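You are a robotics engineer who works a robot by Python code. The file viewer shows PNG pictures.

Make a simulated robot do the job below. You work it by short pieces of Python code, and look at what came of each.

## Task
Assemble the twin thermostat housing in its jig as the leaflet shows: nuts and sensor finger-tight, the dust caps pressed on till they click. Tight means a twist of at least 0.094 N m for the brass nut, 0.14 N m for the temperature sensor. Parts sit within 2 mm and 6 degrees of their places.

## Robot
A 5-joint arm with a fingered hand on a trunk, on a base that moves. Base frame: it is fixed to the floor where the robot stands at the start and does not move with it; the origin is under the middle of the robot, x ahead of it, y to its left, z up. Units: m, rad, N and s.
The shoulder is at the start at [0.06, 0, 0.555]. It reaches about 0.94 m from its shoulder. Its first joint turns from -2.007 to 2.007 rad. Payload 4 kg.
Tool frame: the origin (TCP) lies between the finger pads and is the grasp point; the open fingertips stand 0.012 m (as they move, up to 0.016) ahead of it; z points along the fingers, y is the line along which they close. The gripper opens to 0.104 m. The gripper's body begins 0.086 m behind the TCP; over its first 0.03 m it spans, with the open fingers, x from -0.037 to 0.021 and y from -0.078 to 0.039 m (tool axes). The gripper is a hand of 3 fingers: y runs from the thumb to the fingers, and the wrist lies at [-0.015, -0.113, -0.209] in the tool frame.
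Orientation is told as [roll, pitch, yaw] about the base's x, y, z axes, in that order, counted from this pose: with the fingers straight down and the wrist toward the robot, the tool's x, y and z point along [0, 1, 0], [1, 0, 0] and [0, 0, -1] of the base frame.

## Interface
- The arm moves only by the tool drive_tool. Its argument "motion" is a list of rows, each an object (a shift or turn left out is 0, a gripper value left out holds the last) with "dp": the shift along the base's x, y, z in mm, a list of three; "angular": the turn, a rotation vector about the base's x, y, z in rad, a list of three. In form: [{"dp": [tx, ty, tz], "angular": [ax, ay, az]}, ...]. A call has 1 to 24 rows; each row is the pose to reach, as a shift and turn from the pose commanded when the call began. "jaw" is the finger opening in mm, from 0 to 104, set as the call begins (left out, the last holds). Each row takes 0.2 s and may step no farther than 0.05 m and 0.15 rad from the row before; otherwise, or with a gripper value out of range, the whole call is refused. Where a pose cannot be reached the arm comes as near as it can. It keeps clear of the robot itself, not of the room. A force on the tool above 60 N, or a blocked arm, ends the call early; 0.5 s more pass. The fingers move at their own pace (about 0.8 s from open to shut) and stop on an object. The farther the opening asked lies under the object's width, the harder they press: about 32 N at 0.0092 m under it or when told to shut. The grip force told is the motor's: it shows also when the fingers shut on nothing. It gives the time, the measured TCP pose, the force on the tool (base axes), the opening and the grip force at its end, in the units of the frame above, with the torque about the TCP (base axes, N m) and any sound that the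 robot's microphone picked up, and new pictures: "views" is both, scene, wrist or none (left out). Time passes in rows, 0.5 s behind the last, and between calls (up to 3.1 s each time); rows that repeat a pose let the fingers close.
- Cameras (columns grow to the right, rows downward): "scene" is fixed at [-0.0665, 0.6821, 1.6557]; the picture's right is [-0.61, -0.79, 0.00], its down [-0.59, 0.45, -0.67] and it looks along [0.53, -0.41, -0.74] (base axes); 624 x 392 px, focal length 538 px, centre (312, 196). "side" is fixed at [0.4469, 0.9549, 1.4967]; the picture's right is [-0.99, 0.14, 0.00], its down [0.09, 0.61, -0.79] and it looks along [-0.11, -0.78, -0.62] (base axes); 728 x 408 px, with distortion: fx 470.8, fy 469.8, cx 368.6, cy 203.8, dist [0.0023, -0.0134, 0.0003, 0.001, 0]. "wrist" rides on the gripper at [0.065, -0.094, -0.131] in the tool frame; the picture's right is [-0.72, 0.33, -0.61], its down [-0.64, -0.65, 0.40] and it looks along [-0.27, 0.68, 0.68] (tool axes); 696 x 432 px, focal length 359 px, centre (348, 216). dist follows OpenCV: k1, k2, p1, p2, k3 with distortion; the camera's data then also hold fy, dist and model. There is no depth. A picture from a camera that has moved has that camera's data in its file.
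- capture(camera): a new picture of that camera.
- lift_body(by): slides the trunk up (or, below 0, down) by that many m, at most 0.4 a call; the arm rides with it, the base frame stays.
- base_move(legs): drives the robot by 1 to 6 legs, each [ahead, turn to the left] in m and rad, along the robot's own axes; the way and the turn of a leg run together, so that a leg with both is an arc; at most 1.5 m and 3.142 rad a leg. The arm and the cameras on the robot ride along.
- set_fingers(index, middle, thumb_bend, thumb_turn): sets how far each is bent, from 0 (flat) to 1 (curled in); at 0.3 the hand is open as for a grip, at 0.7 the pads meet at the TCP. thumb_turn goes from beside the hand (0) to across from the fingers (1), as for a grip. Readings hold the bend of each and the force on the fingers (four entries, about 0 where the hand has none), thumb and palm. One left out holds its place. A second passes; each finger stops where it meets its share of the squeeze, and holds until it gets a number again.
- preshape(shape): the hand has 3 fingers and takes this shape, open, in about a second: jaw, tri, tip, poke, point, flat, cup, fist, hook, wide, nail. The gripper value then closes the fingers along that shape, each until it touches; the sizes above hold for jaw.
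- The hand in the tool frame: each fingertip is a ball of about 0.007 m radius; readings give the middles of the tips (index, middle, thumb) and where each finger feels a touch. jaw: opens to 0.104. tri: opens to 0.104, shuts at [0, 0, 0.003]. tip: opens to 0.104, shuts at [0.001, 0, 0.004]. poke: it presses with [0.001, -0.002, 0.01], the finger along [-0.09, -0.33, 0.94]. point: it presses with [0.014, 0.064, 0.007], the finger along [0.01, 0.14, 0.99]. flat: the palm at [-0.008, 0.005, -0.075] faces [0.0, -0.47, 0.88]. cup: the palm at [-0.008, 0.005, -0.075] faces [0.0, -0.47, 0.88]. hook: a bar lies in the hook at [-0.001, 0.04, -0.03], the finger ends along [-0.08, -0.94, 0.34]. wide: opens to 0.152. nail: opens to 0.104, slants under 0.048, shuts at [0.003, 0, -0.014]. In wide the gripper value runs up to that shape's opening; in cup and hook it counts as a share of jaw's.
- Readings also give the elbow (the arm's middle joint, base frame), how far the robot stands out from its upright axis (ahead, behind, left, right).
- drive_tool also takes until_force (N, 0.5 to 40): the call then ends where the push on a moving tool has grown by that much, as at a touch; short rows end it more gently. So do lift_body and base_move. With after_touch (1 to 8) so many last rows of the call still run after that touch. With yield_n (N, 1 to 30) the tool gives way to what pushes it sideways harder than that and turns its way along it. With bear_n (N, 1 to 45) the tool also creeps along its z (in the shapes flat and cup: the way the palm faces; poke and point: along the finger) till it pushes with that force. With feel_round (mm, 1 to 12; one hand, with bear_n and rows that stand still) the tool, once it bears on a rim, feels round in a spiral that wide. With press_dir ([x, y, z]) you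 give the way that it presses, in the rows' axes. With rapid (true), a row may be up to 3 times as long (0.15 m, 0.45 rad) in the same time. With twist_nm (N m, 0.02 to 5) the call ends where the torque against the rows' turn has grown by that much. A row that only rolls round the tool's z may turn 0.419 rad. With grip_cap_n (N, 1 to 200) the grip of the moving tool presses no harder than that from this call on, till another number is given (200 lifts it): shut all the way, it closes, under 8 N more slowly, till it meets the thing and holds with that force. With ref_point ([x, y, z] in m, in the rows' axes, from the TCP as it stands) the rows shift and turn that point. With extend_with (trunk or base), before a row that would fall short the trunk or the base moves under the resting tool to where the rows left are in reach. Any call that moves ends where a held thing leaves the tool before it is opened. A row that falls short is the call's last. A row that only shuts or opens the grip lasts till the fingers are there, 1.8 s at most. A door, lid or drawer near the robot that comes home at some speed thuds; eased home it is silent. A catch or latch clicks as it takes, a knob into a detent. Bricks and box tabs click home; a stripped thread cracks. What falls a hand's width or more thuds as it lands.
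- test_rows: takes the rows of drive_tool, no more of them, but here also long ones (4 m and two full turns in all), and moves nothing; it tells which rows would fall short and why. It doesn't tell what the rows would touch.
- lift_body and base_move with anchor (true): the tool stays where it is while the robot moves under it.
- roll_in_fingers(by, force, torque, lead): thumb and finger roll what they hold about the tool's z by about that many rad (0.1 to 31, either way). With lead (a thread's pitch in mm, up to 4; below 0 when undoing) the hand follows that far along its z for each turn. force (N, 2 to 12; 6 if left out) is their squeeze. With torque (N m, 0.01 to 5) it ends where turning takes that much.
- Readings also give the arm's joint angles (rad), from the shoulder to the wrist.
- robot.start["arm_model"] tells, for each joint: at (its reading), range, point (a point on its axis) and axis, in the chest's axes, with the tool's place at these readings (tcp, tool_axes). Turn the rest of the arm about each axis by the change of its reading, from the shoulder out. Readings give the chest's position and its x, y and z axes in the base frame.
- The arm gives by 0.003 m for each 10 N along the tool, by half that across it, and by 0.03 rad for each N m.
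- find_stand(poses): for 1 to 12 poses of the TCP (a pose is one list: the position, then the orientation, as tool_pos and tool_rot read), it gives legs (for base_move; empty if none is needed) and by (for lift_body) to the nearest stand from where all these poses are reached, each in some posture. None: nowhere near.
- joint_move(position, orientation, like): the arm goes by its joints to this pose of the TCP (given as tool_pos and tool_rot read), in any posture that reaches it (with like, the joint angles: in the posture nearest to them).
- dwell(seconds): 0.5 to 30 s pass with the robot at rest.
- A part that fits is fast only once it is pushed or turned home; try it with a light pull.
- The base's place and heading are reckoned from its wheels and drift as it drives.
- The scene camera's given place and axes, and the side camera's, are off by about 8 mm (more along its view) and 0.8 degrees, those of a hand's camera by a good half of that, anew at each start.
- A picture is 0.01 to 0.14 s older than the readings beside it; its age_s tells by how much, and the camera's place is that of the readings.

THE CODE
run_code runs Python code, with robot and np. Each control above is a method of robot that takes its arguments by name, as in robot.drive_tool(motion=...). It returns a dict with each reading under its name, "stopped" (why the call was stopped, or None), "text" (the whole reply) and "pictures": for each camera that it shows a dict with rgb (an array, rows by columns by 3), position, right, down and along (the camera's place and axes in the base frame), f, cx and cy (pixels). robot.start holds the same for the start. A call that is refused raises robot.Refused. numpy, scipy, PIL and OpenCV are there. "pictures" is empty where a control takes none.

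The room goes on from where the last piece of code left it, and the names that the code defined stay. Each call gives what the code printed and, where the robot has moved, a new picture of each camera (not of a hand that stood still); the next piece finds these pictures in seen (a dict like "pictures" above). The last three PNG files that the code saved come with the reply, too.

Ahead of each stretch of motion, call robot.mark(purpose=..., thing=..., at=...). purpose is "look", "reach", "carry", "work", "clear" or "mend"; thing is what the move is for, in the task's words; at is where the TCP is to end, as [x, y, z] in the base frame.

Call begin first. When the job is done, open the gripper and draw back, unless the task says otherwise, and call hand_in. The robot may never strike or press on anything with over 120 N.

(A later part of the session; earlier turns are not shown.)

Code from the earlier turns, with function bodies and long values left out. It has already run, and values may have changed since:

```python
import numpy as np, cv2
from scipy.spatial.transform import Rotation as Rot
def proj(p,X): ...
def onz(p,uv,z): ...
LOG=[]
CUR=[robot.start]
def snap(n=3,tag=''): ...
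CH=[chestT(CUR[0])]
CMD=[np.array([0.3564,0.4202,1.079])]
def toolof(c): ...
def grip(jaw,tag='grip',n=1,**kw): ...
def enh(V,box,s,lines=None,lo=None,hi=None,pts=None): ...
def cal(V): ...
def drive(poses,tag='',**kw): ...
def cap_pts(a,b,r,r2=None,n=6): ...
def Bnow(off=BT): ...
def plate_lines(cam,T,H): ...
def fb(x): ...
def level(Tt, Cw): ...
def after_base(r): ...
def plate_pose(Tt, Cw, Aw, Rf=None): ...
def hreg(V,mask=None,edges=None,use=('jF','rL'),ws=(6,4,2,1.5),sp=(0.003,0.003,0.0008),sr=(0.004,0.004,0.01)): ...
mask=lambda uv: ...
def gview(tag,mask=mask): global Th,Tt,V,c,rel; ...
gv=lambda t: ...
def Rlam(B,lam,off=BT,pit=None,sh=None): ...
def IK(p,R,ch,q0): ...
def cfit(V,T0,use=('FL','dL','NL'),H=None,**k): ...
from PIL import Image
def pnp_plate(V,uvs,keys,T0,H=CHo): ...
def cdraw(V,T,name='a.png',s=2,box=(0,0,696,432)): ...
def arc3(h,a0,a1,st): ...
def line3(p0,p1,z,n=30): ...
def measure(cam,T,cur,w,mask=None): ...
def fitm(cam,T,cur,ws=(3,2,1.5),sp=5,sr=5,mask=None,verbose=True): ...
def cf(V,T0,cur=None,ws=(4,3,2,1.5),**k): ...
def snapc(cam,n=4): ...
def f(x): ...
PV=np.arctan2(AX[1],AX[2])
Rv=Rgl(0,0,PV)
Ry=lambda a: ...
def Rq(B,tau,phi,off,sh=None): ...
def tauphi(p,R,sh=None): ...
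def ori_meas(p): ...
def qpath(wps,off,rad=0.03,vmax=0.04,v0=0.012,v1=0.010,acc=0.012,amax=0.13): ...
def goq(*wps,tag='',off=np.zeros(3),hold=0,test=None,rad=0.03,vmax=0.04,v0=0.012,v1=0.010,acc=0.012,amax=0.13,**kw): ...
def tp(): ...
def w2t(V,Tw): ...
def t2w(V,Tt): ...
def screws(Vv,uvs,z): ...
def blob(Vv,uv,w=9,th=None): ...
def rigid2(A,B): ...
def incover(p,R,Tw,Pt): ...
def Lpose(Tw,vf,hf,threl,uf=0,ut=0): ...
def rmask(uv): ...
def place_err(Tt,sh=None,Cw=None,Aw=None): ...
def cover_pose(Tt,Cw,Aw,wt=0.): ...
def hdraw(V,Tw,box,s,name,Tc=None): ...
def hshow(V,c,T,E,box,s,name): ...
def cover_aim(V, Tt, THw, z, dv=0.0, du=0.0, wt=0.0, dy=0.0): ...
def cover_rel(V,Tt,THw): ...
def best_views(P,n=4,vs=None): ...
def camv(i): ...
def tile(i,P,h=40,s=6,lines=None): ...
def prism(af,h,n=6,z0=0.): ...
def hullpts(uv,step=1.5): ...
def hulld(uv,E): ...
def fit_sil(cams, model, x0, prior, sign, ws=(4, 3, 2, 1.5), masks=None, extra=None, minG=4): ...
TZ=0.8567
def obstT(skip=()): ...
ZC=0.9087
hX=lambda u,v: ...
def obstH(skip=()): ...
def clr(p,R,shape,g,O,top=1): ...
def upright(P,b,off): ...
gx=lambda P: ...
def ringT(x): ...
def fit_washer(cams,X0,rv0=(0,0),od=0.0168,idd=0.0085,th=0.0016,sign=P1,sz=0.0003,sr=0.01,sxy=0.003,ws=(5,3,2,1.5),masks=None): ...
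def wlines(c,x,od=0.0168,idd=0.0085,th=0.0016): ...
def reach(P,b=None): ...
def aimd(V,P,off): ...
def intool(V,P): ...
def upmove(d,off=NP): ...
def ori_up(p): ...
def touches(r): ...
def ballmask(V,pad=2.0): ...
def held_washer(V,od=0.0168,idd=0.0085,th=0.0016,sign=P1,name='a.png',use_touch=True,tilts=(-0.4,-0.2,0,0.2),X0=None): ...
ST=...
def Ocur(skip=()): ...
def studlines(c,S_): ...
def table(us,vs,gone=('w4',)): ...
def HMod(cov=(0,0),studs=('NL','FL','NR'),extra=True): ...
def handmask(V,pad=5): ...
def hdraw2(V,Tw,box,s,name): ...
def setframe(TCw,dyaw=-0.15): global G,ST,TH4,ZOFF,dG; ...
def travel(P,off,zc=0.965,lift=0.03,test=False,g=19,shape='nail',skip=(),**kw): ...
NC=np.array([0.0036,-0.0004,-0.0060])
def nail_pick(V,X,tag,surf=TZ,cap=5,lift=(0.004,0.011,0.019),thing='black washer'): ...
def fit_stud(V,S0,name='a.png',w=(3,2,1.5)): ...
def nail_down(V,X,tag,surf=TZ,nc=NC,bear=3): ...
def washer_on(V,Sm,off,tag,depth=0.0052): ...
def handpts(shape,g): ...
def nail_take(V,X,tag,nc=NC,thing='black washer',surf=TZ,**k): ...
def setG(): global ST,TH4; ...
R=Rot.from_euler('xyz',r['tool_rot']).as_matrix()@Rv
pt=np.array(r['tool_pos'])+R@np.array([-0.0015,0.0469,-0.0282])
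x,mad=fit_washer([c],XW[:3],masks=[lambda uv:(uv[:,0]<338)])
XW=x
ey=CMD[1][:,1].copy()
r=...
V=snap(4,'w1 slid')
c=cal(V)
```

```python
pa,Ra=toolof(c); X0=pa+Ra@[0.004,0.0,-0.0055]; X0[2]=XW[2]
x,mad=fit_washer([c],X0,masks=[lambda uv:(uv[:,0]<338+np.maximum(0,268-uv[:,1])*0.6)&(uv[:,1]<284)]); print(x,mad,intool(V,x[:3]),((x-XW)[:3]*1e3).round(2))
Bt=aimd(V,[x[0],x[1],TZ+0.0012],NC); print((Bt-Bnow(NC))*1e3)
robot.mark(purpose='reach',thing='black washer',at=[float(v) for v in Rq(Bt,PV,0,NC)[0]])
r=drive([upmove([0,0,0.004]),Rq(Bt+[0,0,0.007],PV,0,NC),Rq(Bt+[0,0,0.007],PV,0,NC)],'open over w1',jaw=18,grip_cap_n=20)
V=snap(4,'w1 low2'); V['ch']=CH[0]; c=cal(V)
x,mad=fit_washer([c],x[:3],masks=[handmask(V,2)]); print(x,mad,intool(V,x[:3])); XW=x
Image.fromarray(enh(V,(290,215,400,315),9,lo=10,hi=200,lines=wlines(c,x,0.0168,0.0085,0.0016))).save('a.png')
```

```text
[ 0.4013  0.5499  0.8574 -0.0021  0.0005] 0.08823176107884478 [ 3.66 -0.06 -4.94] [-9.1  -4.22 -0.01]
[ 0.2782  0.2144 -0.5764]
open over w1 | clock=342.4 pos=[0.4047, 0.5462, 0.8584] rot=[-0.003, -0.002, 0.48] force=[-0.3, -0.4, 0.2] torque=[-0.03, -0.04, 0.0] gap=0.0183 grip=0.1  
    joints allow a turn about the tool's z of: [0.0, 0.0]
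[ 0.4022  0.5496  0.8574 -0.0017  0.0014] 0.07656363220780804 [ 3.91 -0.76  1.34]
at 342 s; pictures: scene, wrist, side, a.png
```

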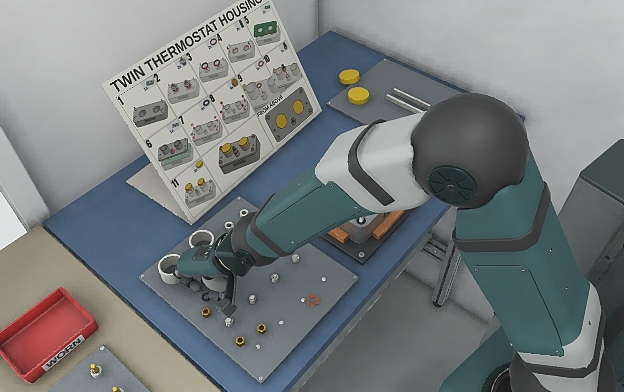

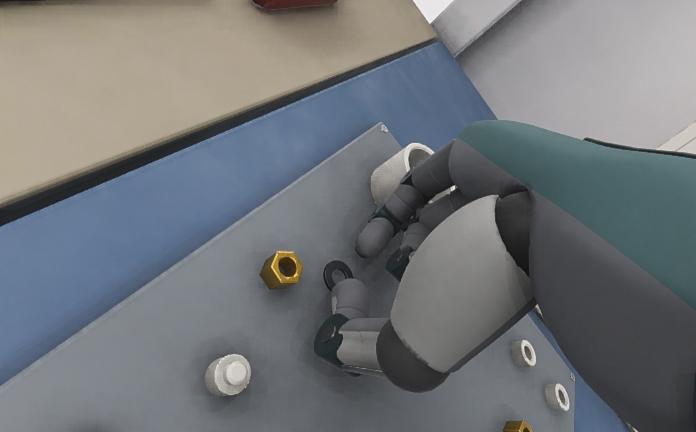

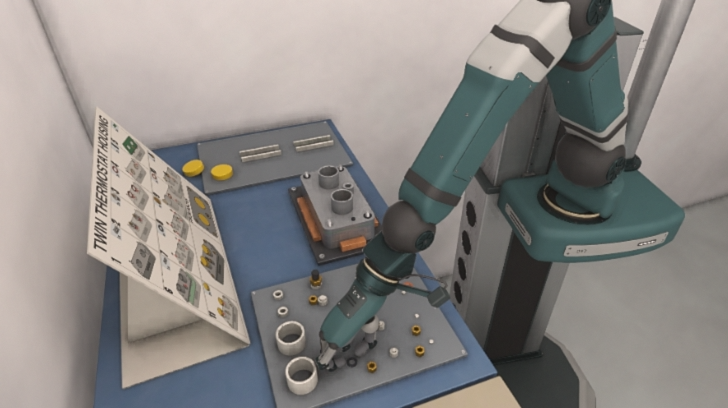

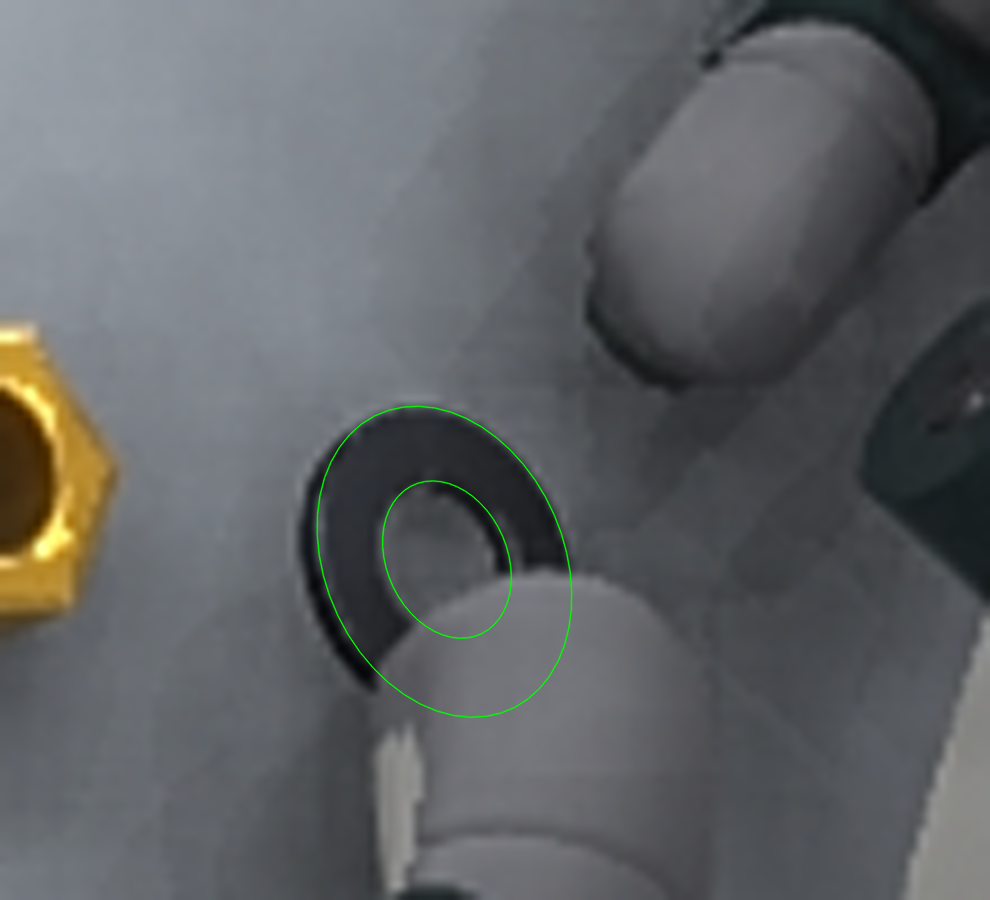

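```python
_nd=nail_down
def nail_down(V,X,tag,surf=TZ,nc=NC,bear=3):
    ok=_nd(V,X,tag,surf,nc,bear); r=CUR[0]; t=touches(r) or []
    return r['tool_pos'][2]<surf-0.0035 and r['contact_force'][2]>1 and not any(q is not None and abs(q[1])>0.03 for q in t)
V,XH=nail_take(V,XW[:3],'w1')
print(XH)
```

```text
shift [-0.4  0.1 -6.8]
press w1 | clock=343.7 pos=[0.4026, 0.5456, 0.8509] rot=[-0.003, -0.005, 0.48] force=[-0.1, 1.1, 5.1] torque=[0.04, -0.01, 0.01] gap=0.0179 grip=0.1  
    mean force: [-0.06, -0.28, 4.79]
    touch: [[0.0056, 0.0142, -0.0073], -, [0.0018, -0.0161, -0.0077]]
    joints allow a turn about the tool's z of: [0.0, 0.0]
[[0.0034, 0.0161, -0.014], [-0.0092, -0.0042, -0.0466], [0.0016, -0.0181, -0.0146]] [3.4, 0.0, 0.0, 0.0, 2.1, 0.1]
pinch w1 | clock=345.0 pos=[0.4031, 0.5452, 0.8511] rot=[-0.003, -0.005, 0.48] force=[1.0, -0.1, 3.4] torque=[0.06, -0.03, -0.04] gap=0.0117 grip=4.8  
    mean force: [0.92, -0.23, 3.94]
    touch: [[0.005, 0.0108, -0.0086], -, [0.0028, -0.0089, -0.0081]]
    joints allow a turn about the tool's z of: [0.0, 0.0]
   tips [[0.0043, 0.0126, -0.0137], [-0.0085, -0.0047, -0.0526], [0.0016, -0.0138, -0.014]] ff [6.7, 0.1, 0.1, 0.1, 3.9, 0.1]
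lift w1 | clock=346.2 pos=[0.4021, 0.5455, 0.8566] rot=[-0.003, -0.002, 0.48] force=[0.6, -0.2, -0.4] torque=[0.0, -0.04, 0.01] gap=0.0099 grip=2.9  
    mean force: [-0.01, 0.57, -0.04]
    touch: [[0.0029, 0.0076, -0.0079], -, [0.0026, -0.0091, -0.0071]]
    joints allow a turn about the tool's z of: [0.0, 0.0]
[[0.0031, 0.0123, -0.0135], [-0.0088, -0.0019, -0.054], [0.0033, -0.014, -0.0148]] [1.8, 0.0, 0.1, 0.0, 1.8, 0.1]
   [ 4.9  -0.21 -6.74] [5.1 0.6] 0.129
   [ 4.91 -0.22 -6.74] [5.1 0.7] 0.127
   [ 4.91 -0.22 -6.74] [5.1 0.7] 0.127
[ 0.0049 -0.0002 -0.0067  0.0886  0.0117]
at 346 s; pictures: scene, wrist, side, a.png
```

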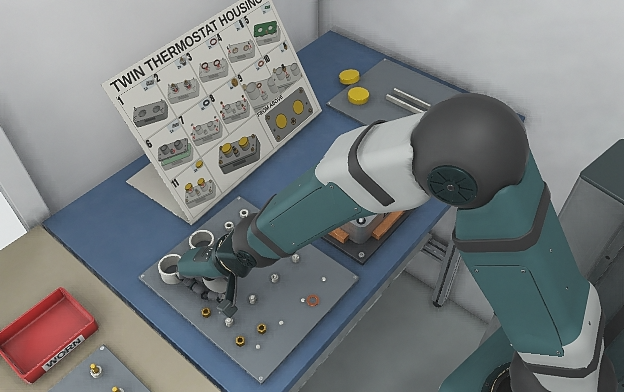

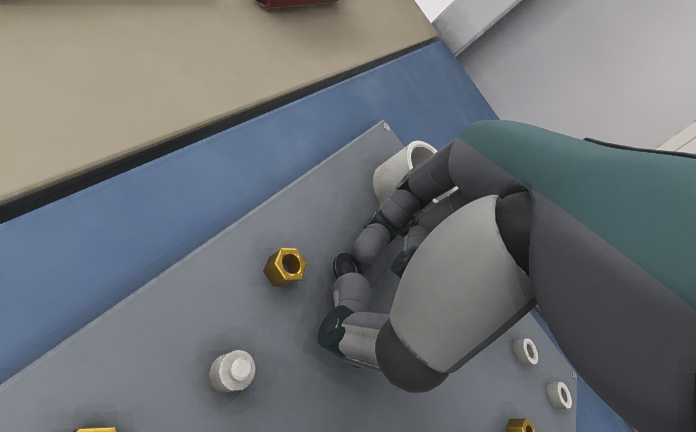

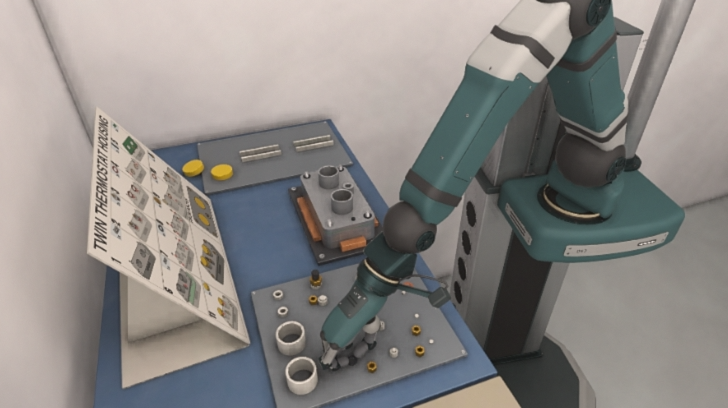

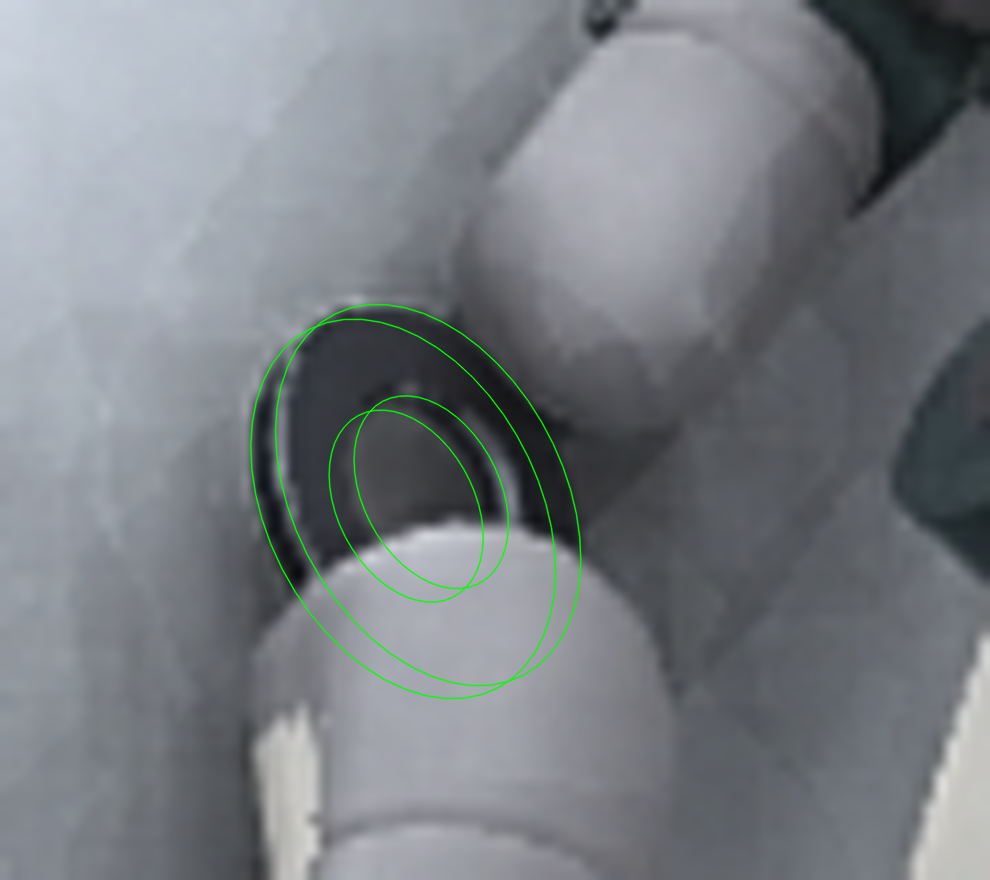

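```python
_hp3=handpts
def handpts(shape,g):
    H=_hp3(shape,g)
    if shape=='nail' and g<30:
        H['iPIP']=cap_pts(np.array([1.,36+0.3*(g-18),-30.]),np.array([0.,42+0.3*(g-18),-40.]),10.5,11)*1e-3
    return H
offw=XH[:3].copy()
P_=travel(ST['FL']+[0,0,0.021],offw,zc=0.962,test=True,g=11,skip=('w1','FL'))
print(np.round([p+R@offw for p,R in P_],3))
for z in (0.0,-0.0055):
    p,R=Rq(ST['FL']+[0,0,z],PV,0,offw); print(clr(p,R,'nail',18,Ocur(('FL',)),top=4))
```

```text
12 clear [(18.6, 'tIP', 'neckL', 11), (21.6, 'mPIP', 'cup2', 0), (27.7, 'tIP', 'neckL', 10)]
every row is in reach
[[0.4   0.548 0.881]
 [0.4   0.543 0.909]
 [0.402 0.524 0.937]
 [0.404 0.491 0.948]
 [0.407 0.458 0.954]
 [0.409 0.425 0.959]
 [0.412 0.392 0.962]
 [0.414 0.36  0.962]
 [0.417 0.327 0.962]
 [0.419 0.3   0.96 ]
 [0.42  0.284 0.951]
 [0.42  0.278 0.942]]
[(11.6, 'mDIP', 'neckL'), (14.2, 'tIP', 'dwL'), (15.6, 'mmid', 'neckL'), (15.7, 'tprox', 'dwL')]
[(8.7, 'tIP', 'dwL'), (10.6, 'tprox', 'dwL'), (11.1, 'mDIP', 'neckL'), (11.3, 'ttip', 'dwL')]
at 346 s; pictures: scene, wrist, side
```

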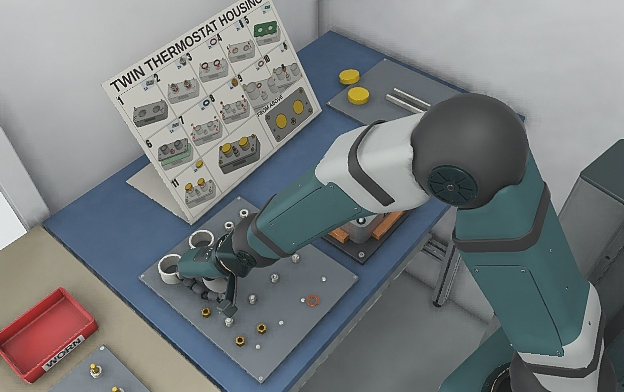

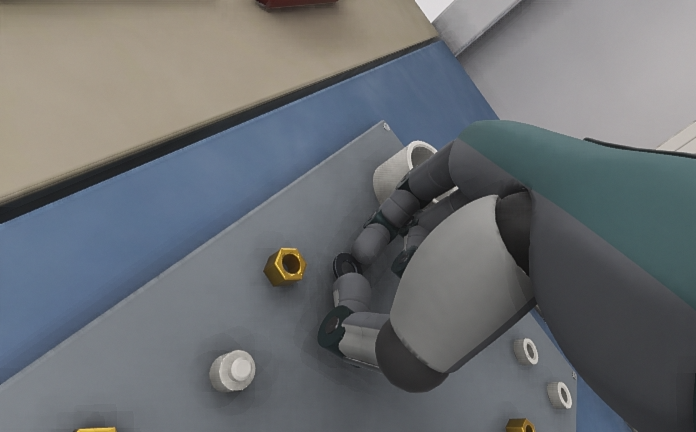

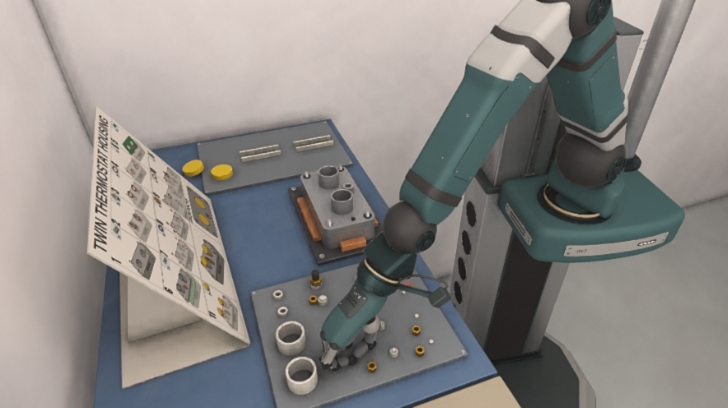

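```python
robot.mark(purpose='carry',thing='black washer',at=[float(v) for v in Rq(ST['FL']-[0,0,0.005],PV,0,offw)[0]])
r=travel(ST['FL']+[0,0,0.021],offw,zc=0.955,g=11,skip=('w1','FL'),tag='w1 carry',grip_cap_n=2.5,vmax=0.034,v0=0.008,v1=0.006,acc=0.009)
print(r['fingertips'],r['finger forces'])
V=snap(4,'w1 over FL'); V['ch']=CH[0]
XH=held_washer(V,tilts=(0,0.1),X0=offw,name='a.png'); Sm=fit_stud(V,ST['FL'],name='b.png')
```

```text
13 clear [(18.6, 'tIP', 'neckL', 12), (19.8, 'iPIP', 'cup2', 0), (27.5, 'tIP', 'neckL', 11)]
w1 carry | clock=349.3 pos=[0.4212, 0.2728, 0.9359] rot=[-0.002, -0.004, -0.071] force=[0.7, -0.5, -0.6] torque=[0.04, -0.03, 0.01] gap=0.0095 grip=2.2  
    touch: [[0.0023, 0.0067, -0.0066], -, [0.003, -0.0093, -0.0068]]
    joints allow a turn about the tool's z of: [0.0, 0.0]
[[0.0036, 0.0124, -0.0129], [-0.0087, -0.0023, -0.0532], [0.0033, -0.014, -0.0148]] [2.9, 0.0, 0.0, 0.0, 2.8, 0.1]
   [ 5.18 -0.11 -6.33] [6.  1.1] 0.177
   [ 5.18 -0.12 -6.34] [5.9 1.2] 0.18
stud [-0.63  0.46  0.  ] 0.81 [ 5.22 -2.37 13.87]
at 349 s; pictures: scene, wrist, side, a.png, b.png
```

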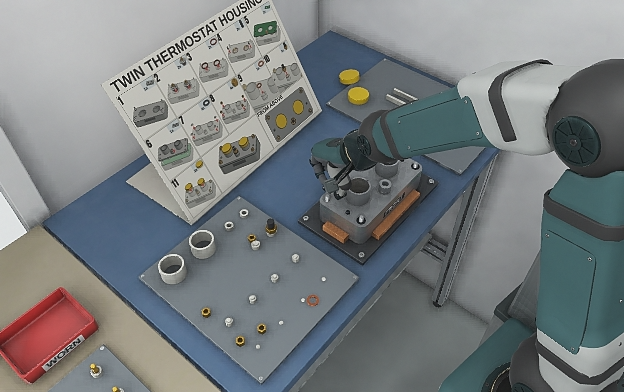

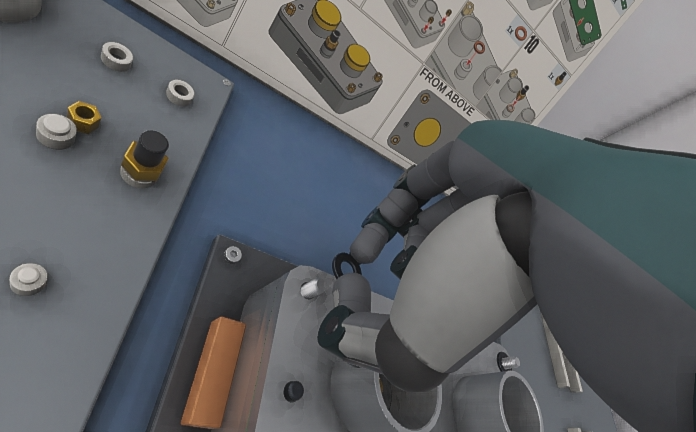

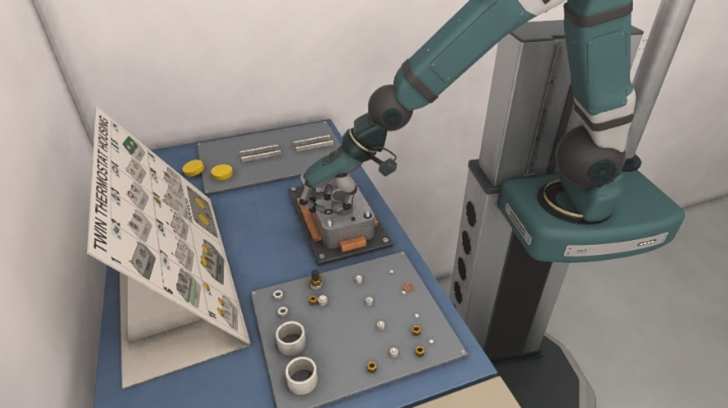

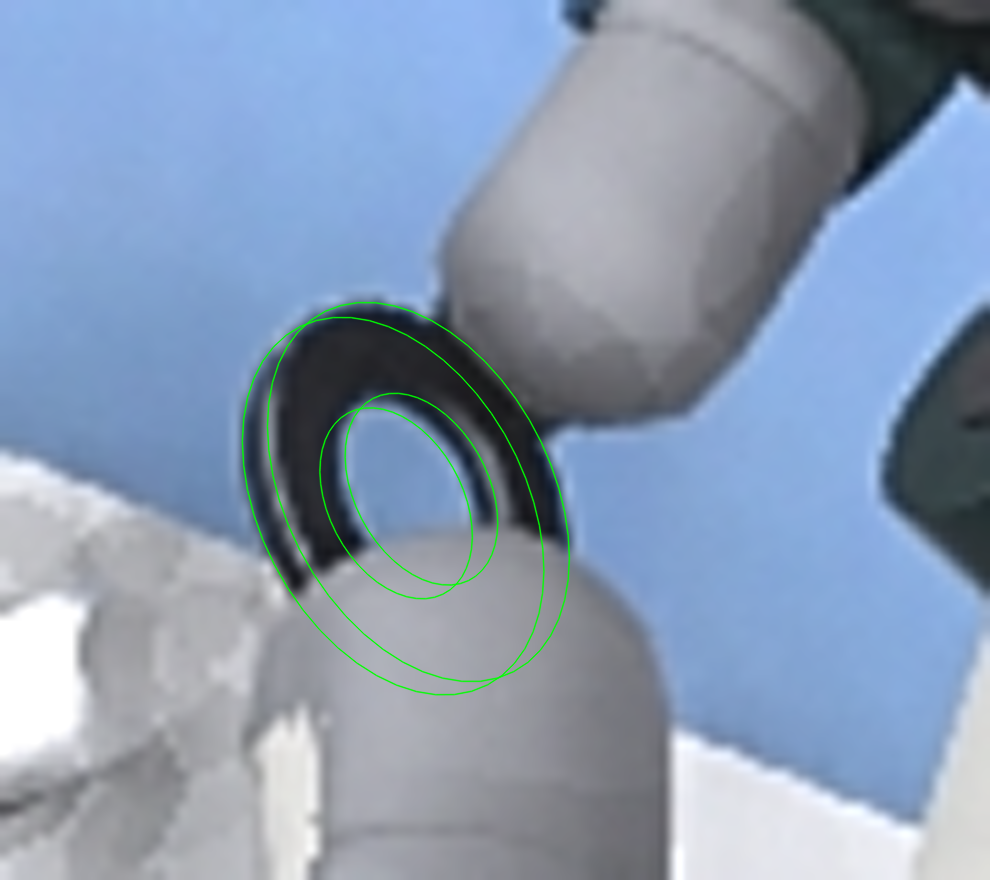

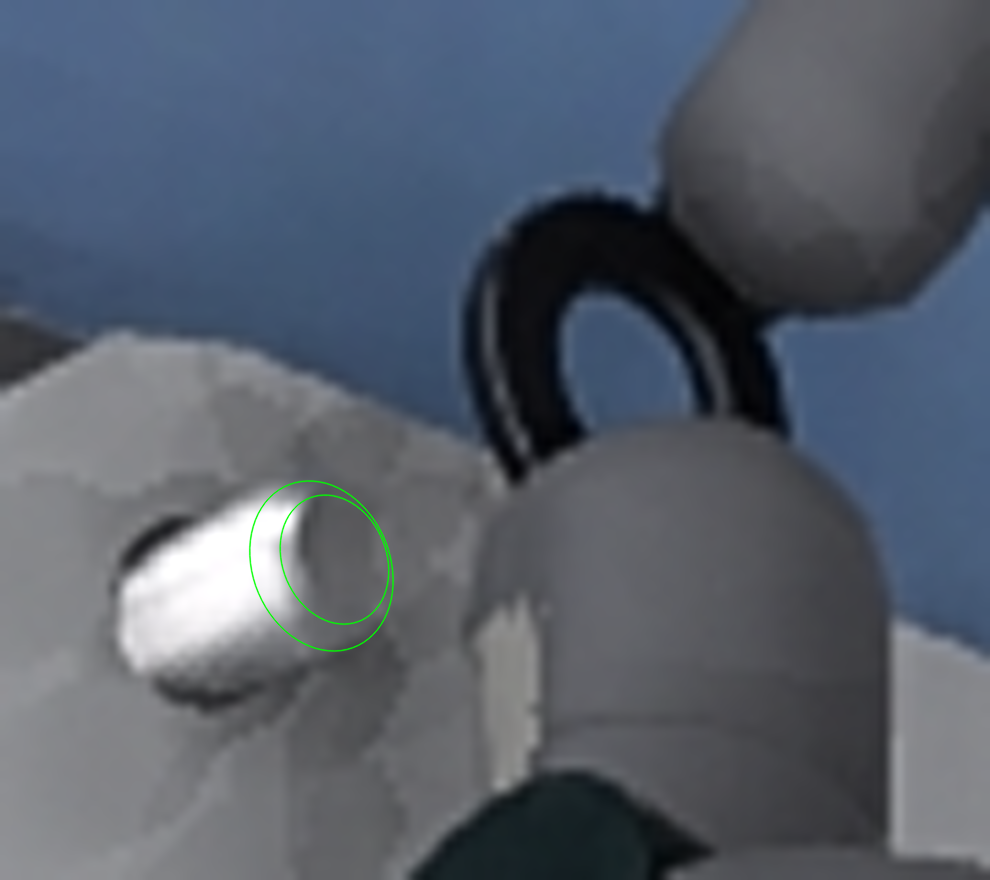

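```python
c=cal(V)
L=studlines(c,Sm)
Image.fromarray(enh(V,(292,268,332,304),24,lo=40,hi=200,lines=L)).save('a.png')
Image.fromarray(enh(V,(292,268,332,304),24,lo=70,hi=150)).save('b.png')
```

```text
at 349 s; pictures: a.png, b.png
```

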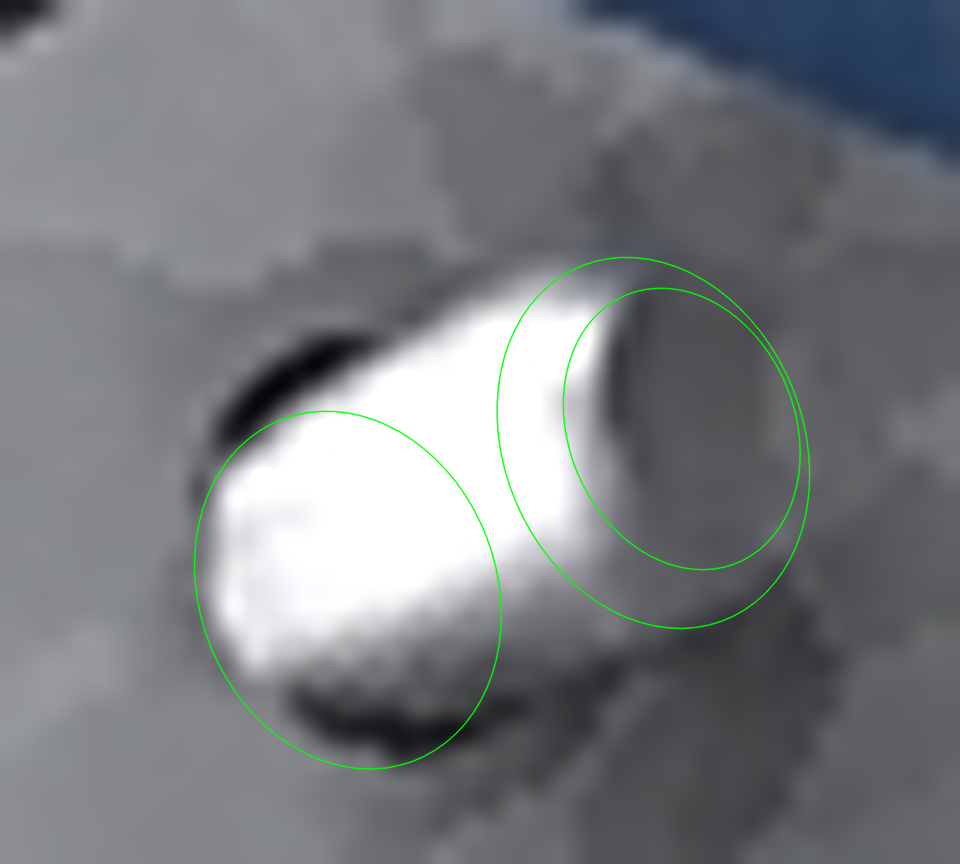

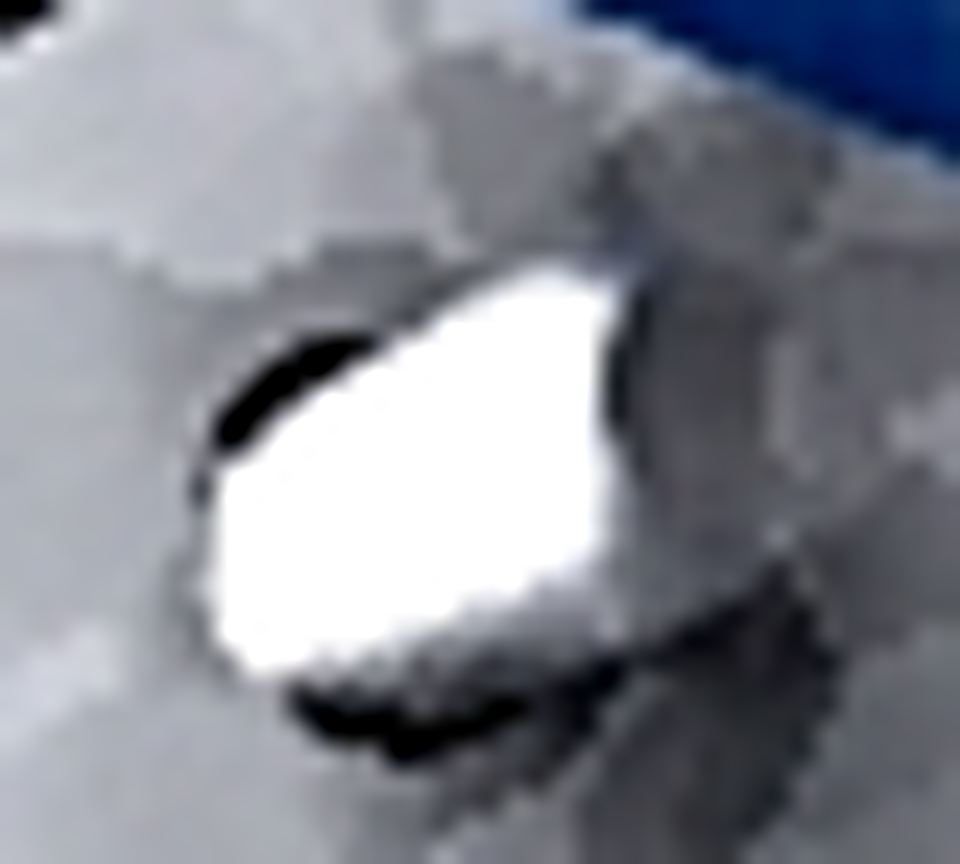

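```python
S2=np.array(onz(c,proj(c,Sm)[0]+[0.5,-0.8],Sm[2])).ravel(); print((S2-Sm)*1e3); Sm=S2; offw=XH[:3].copy()
V=washer_on(V,Sm,offw,'w1')
```

```text
[ 0.5433 -0.0935  0.    ]
[ -1.65   0.05 -20.2 ]
w1 on stud | clock=351.2 pos=[0.4192, 0.274, 0.9148] rot=[-0.002, -0.004, -0.071] force=[1.6, -0.3, 0.9] torque=[0.01, -0.02, 0.01] gap=0.0095 grip=2.6 STOP: stopped in row 6: the force on the tool changed by as much as was asked; the commanded pose now lies on the row's line, as far along as the tool got
    touch: [[0.0037, 0.007, -0.0072], -, [0.0027, -0.0095, -0.0064]]
    joints allow a turn about the tool's z of: [0.0, 0.0]
    stopped in row 6: the force on the tool changed by as much as was asked; the commanded pose now lies on the row's line, as far along as the tool got
[[0.0036, 0.0124, -0.0129], [-0.0087, -0.0023, -0.0532], [0.0033, -0.014, -0.0148]] [3.4, 0.0, 0.0, 0.0, 2.3, 0.0]
[ 5.    0.06 -6.92]
at 351 s; pictures: scene, wrist, side, a.png
```

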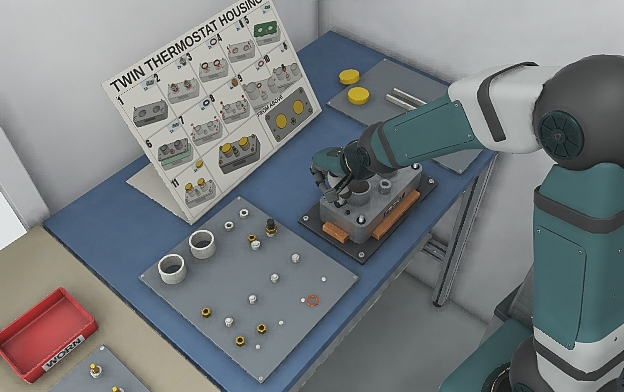

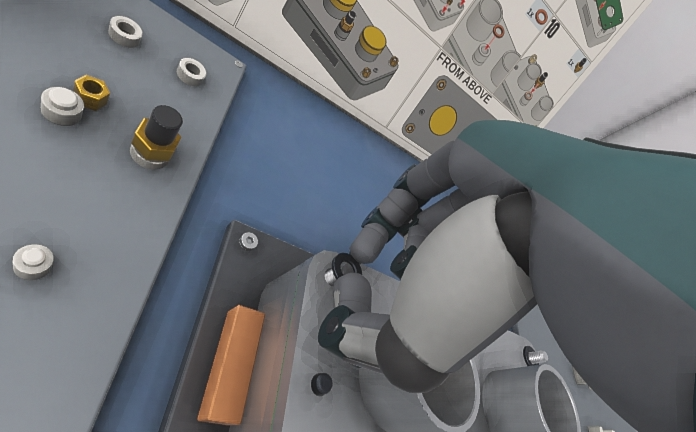

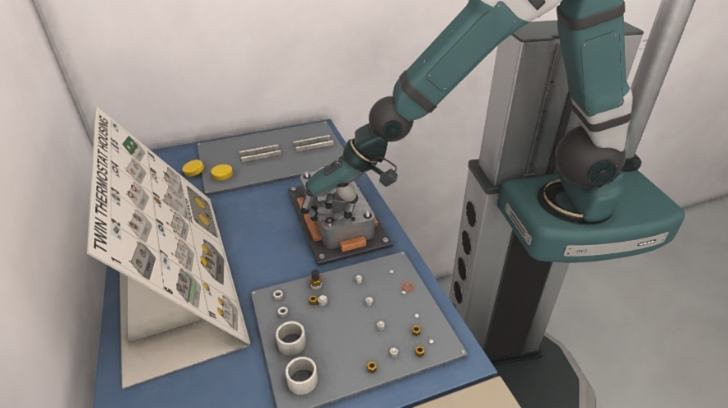

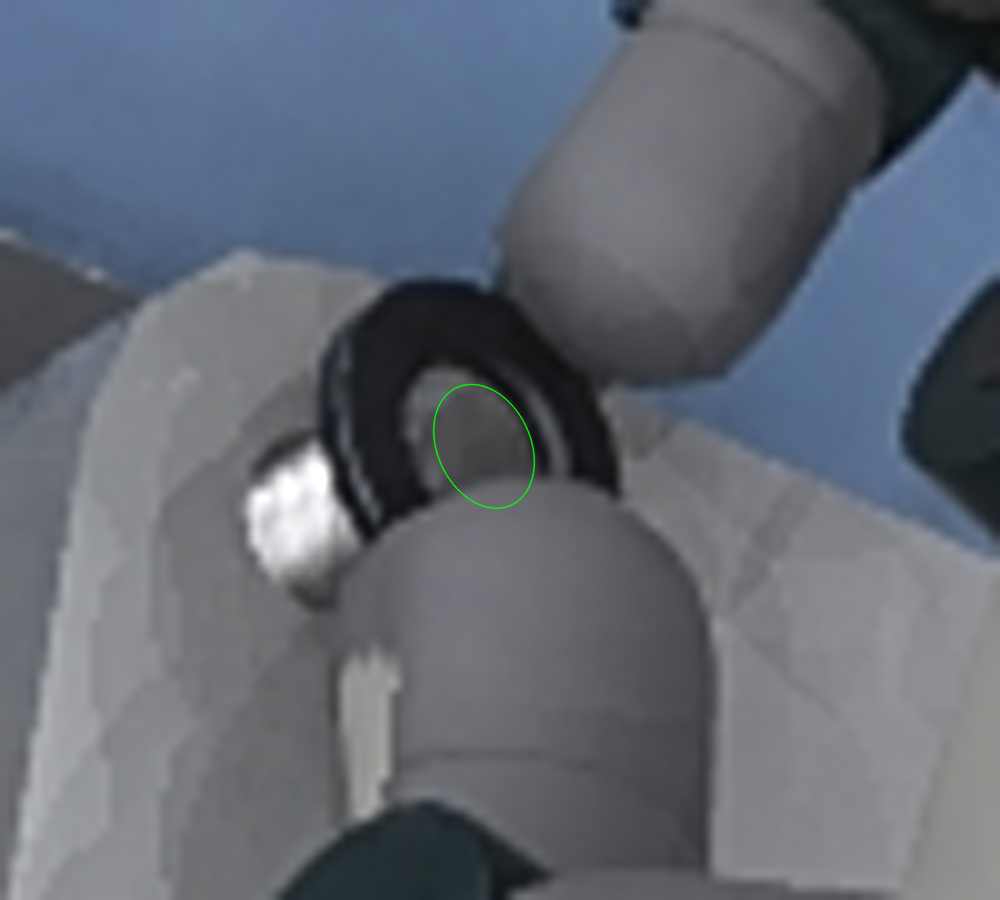

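```python
B0=Bnow(offw); print(B0,CMD[0])
r=drive([Rq(B0+[0.0004,0,-z],PV,0,offw) for z in (0.0005,0.002,0.0035,0.0048)],'w1 down',until_force=3); print(r['fingertips'],r['finger forces'])
V=snap(4,'w1 on'); V['ch']=CH[0]; c=cal(V); print(intool(V,Sm))
Image.fromarray(enh(V,(300,225,400,315),10,lo=10,hi=200,lines=studlines(c,Sm)[:1])).save('a.png')
```

```text
[0.4184 0.279  0.9208] [0.4181 0.2738 0.9144]
w1 down | clock=352.6 pos=[0.4201, 0.2733, 0.9131] rot=[-0.002, -0.004, -0.071] force=[1.5, 0.9, 0.5] torque=[0.04, 0.01, -0.02] gap=0.0096 grip=2.5 STOP: stopped in row 4: the force on the tool changed by as much as was asked; the commanded pose now lies on the row's line, as far along as the tool got
    touch: [[0.0046, 0.0068, -0.0069], -, [0.0037, -0.0087, -0.0081]]
    joints allow a turn about the tool's z of: [0.0, 0.0]
    stopped in row 4: the force on the tool changed by as much as was asked; the commanded pose now lies on the row's line, as far along as the tool got
[[0.0034, 0.0123, -0.0135], [-0.0087, -0.0023, -0.0532], [0.0033, -0.014, -0.0148]] [3.3, 0.1, 0.0, 0.0, 1.1, 0.1]
[ 5.55 -0.54 -8.04]
at 353 s; pictures: scene, wrist, side, a.png
```

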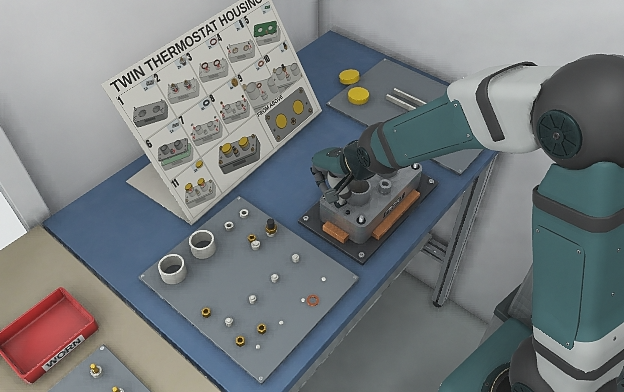

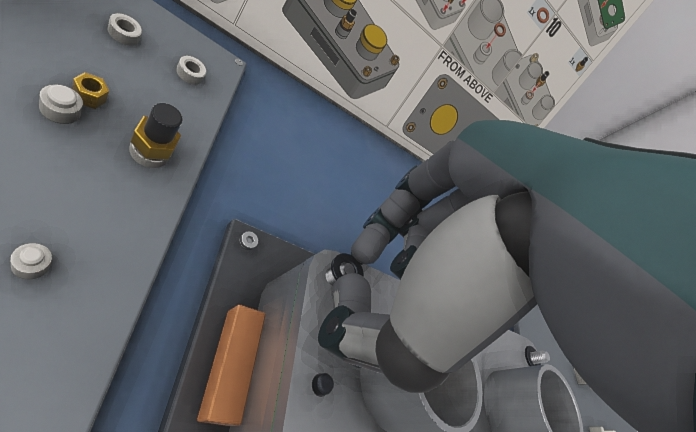

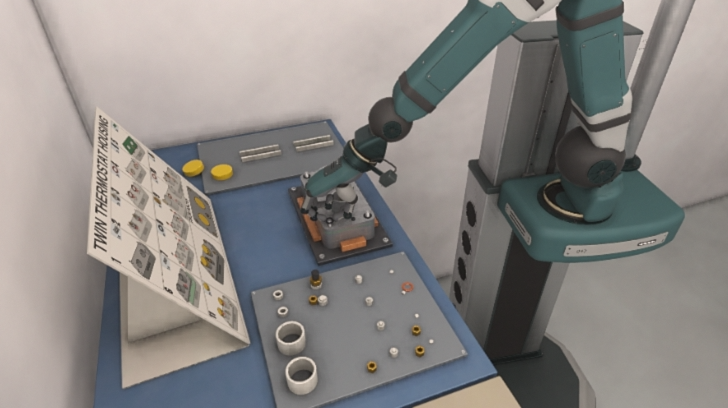

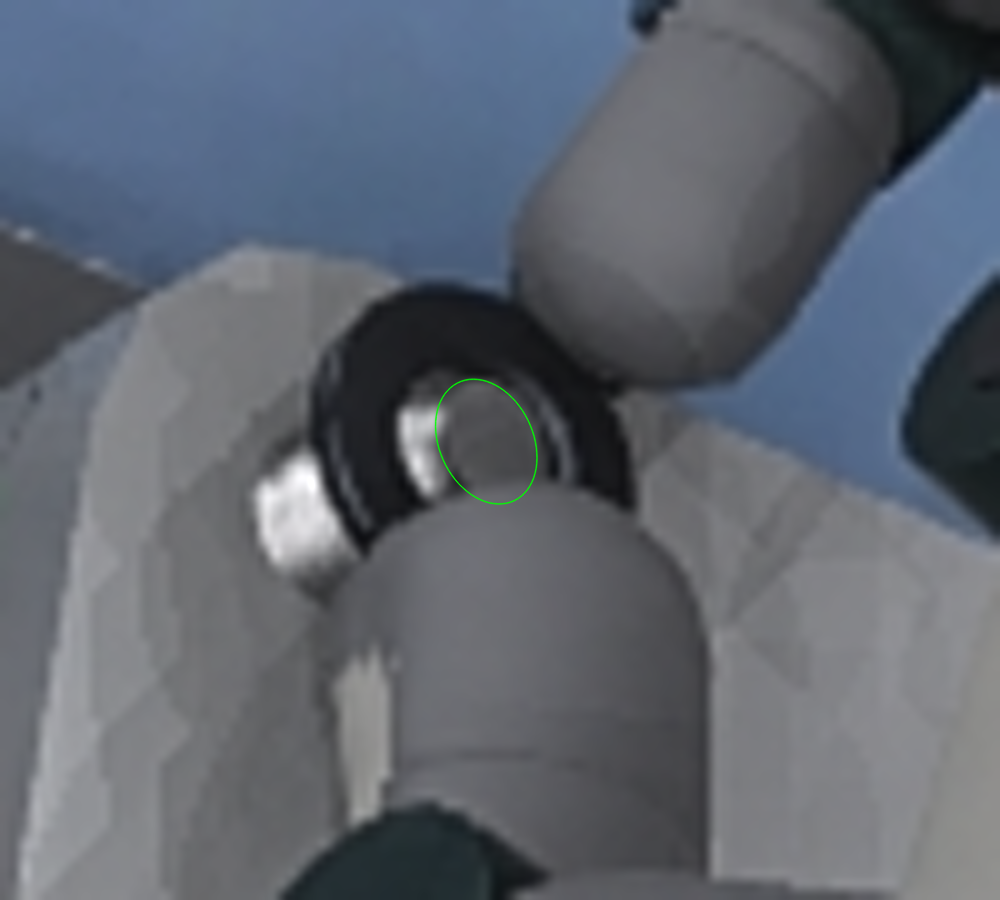

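```python
B0=Bnow(offw); print(B0,CMD[0])
r=drive([Rq(B0+[0.0007,0.0002,-z],PV,0,offw) for z in (0.001,0.0025,0.004)],'w1 down'); print(r['fingertips'],r['finger forces'])
V=snap(4,'w1 on'); V['ch']=CH[0]; c=cal(V); print(intool(V,Sm))
Image.fromarray(enh(V,(300,225,400,315),10,lo=10,hi=200,lines=studlines(c,Sm)[:1])).save('a.png')
```

```text
[0.4189 0.2787 0.9199] [0.4186 0.2736 0.9136]
w1 down | clock=353.4 pos=[0.4206, 0.2735, 0.9102] rot=[-0.002, -0.004, -0.071] force=[2.8, -1.1, 0.4] torque=[0.01, 0.01, 0.02] gap=0.0098 grip=2.8  
    touch: [[0.0017, 0.0068, -0.0083], -, [0.0018, -0.0086, -0.0077]]
    joints allow a turn about the tool's z of: [0.0, 0.0]
[[0.0034, 0.0123, -0.0135], [-0.0087, -0.0023, -0.0532], [0.0023, -0.0143, -0.0149]] [3.7, 0.1, 0.0, 0.0, 1.3, 0.0]
[  5.05  -0.94 -10.78]
at 353 s; pictures: scene, wrist, side, a.png
```

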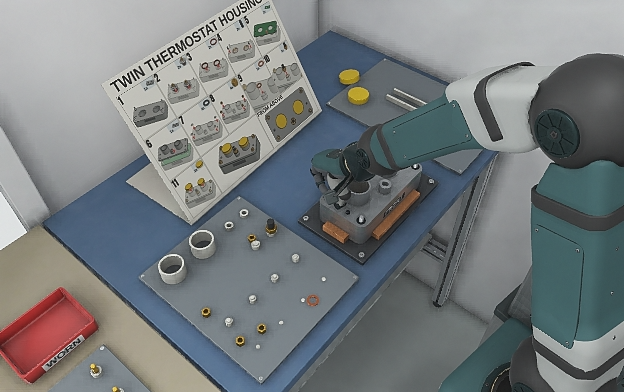

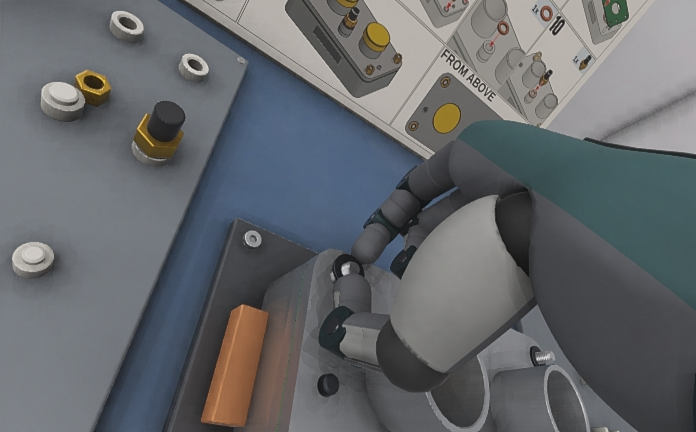

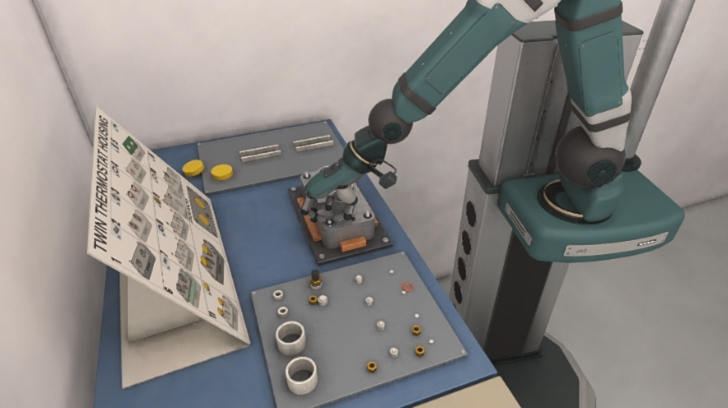

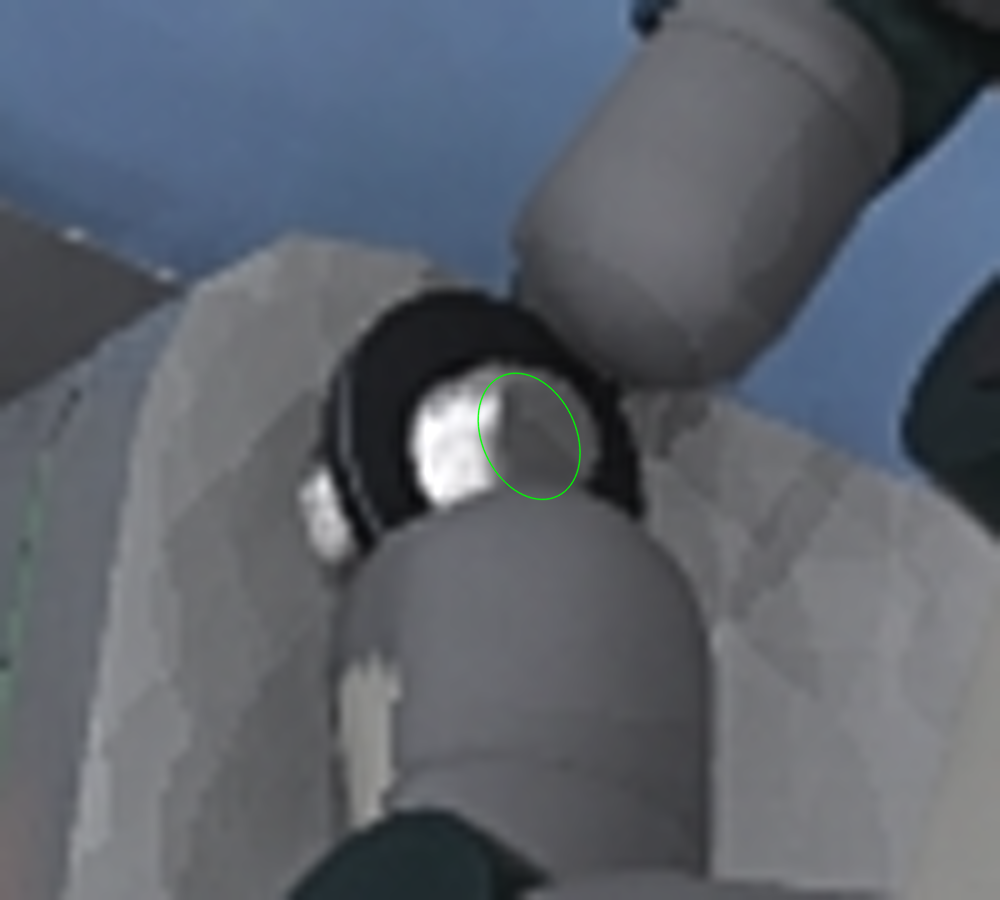

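```python
robot.mark(purpose='clear',thing='black washer',at=[float(v) for v in CMD[0]])
r=grip(18,'release',grip_cap_n=20)
V=snap(6,'w1 released'); V['ch']=CH[0]; c=cal(V); print(intool(V,Sm))
Image.fromarray(enh(V,(300,225,400,315),10,lo=10,hi=200,lines=studlines(c,Sm)[:1]+wlines(c,np.r_[Sm[:2],ZC+0.0008,0,0],0.0168,0.0085,0.0016))).save('a.png')
```

```text
release | clock=354.5 pos=[0.4184, 0.2746, 0.9099] rot=[-0.002, -0.004, -0.068] force=[-0.1, -0.4, -0.5] torque=[-0.01, 0.0, -0.06] gap=0.0175 grip=0.0  
    mean force: [0.95, -0.18, 0.21]
    joints allow a turn about the tool's z of: [0.0, 0.0]
   tips [[0.0033, 0.0155, -0.0122], [-0.009, -0.0048, -0.0484], [0.0021, -0.0167, -0.0147]] ff [0.0, 0.0, 0.0, 0.0, 0.0, 0.1]
[  4.68   0.12 -11.27]
at 355 s; pictures: scene, wrist, side, a.png
```

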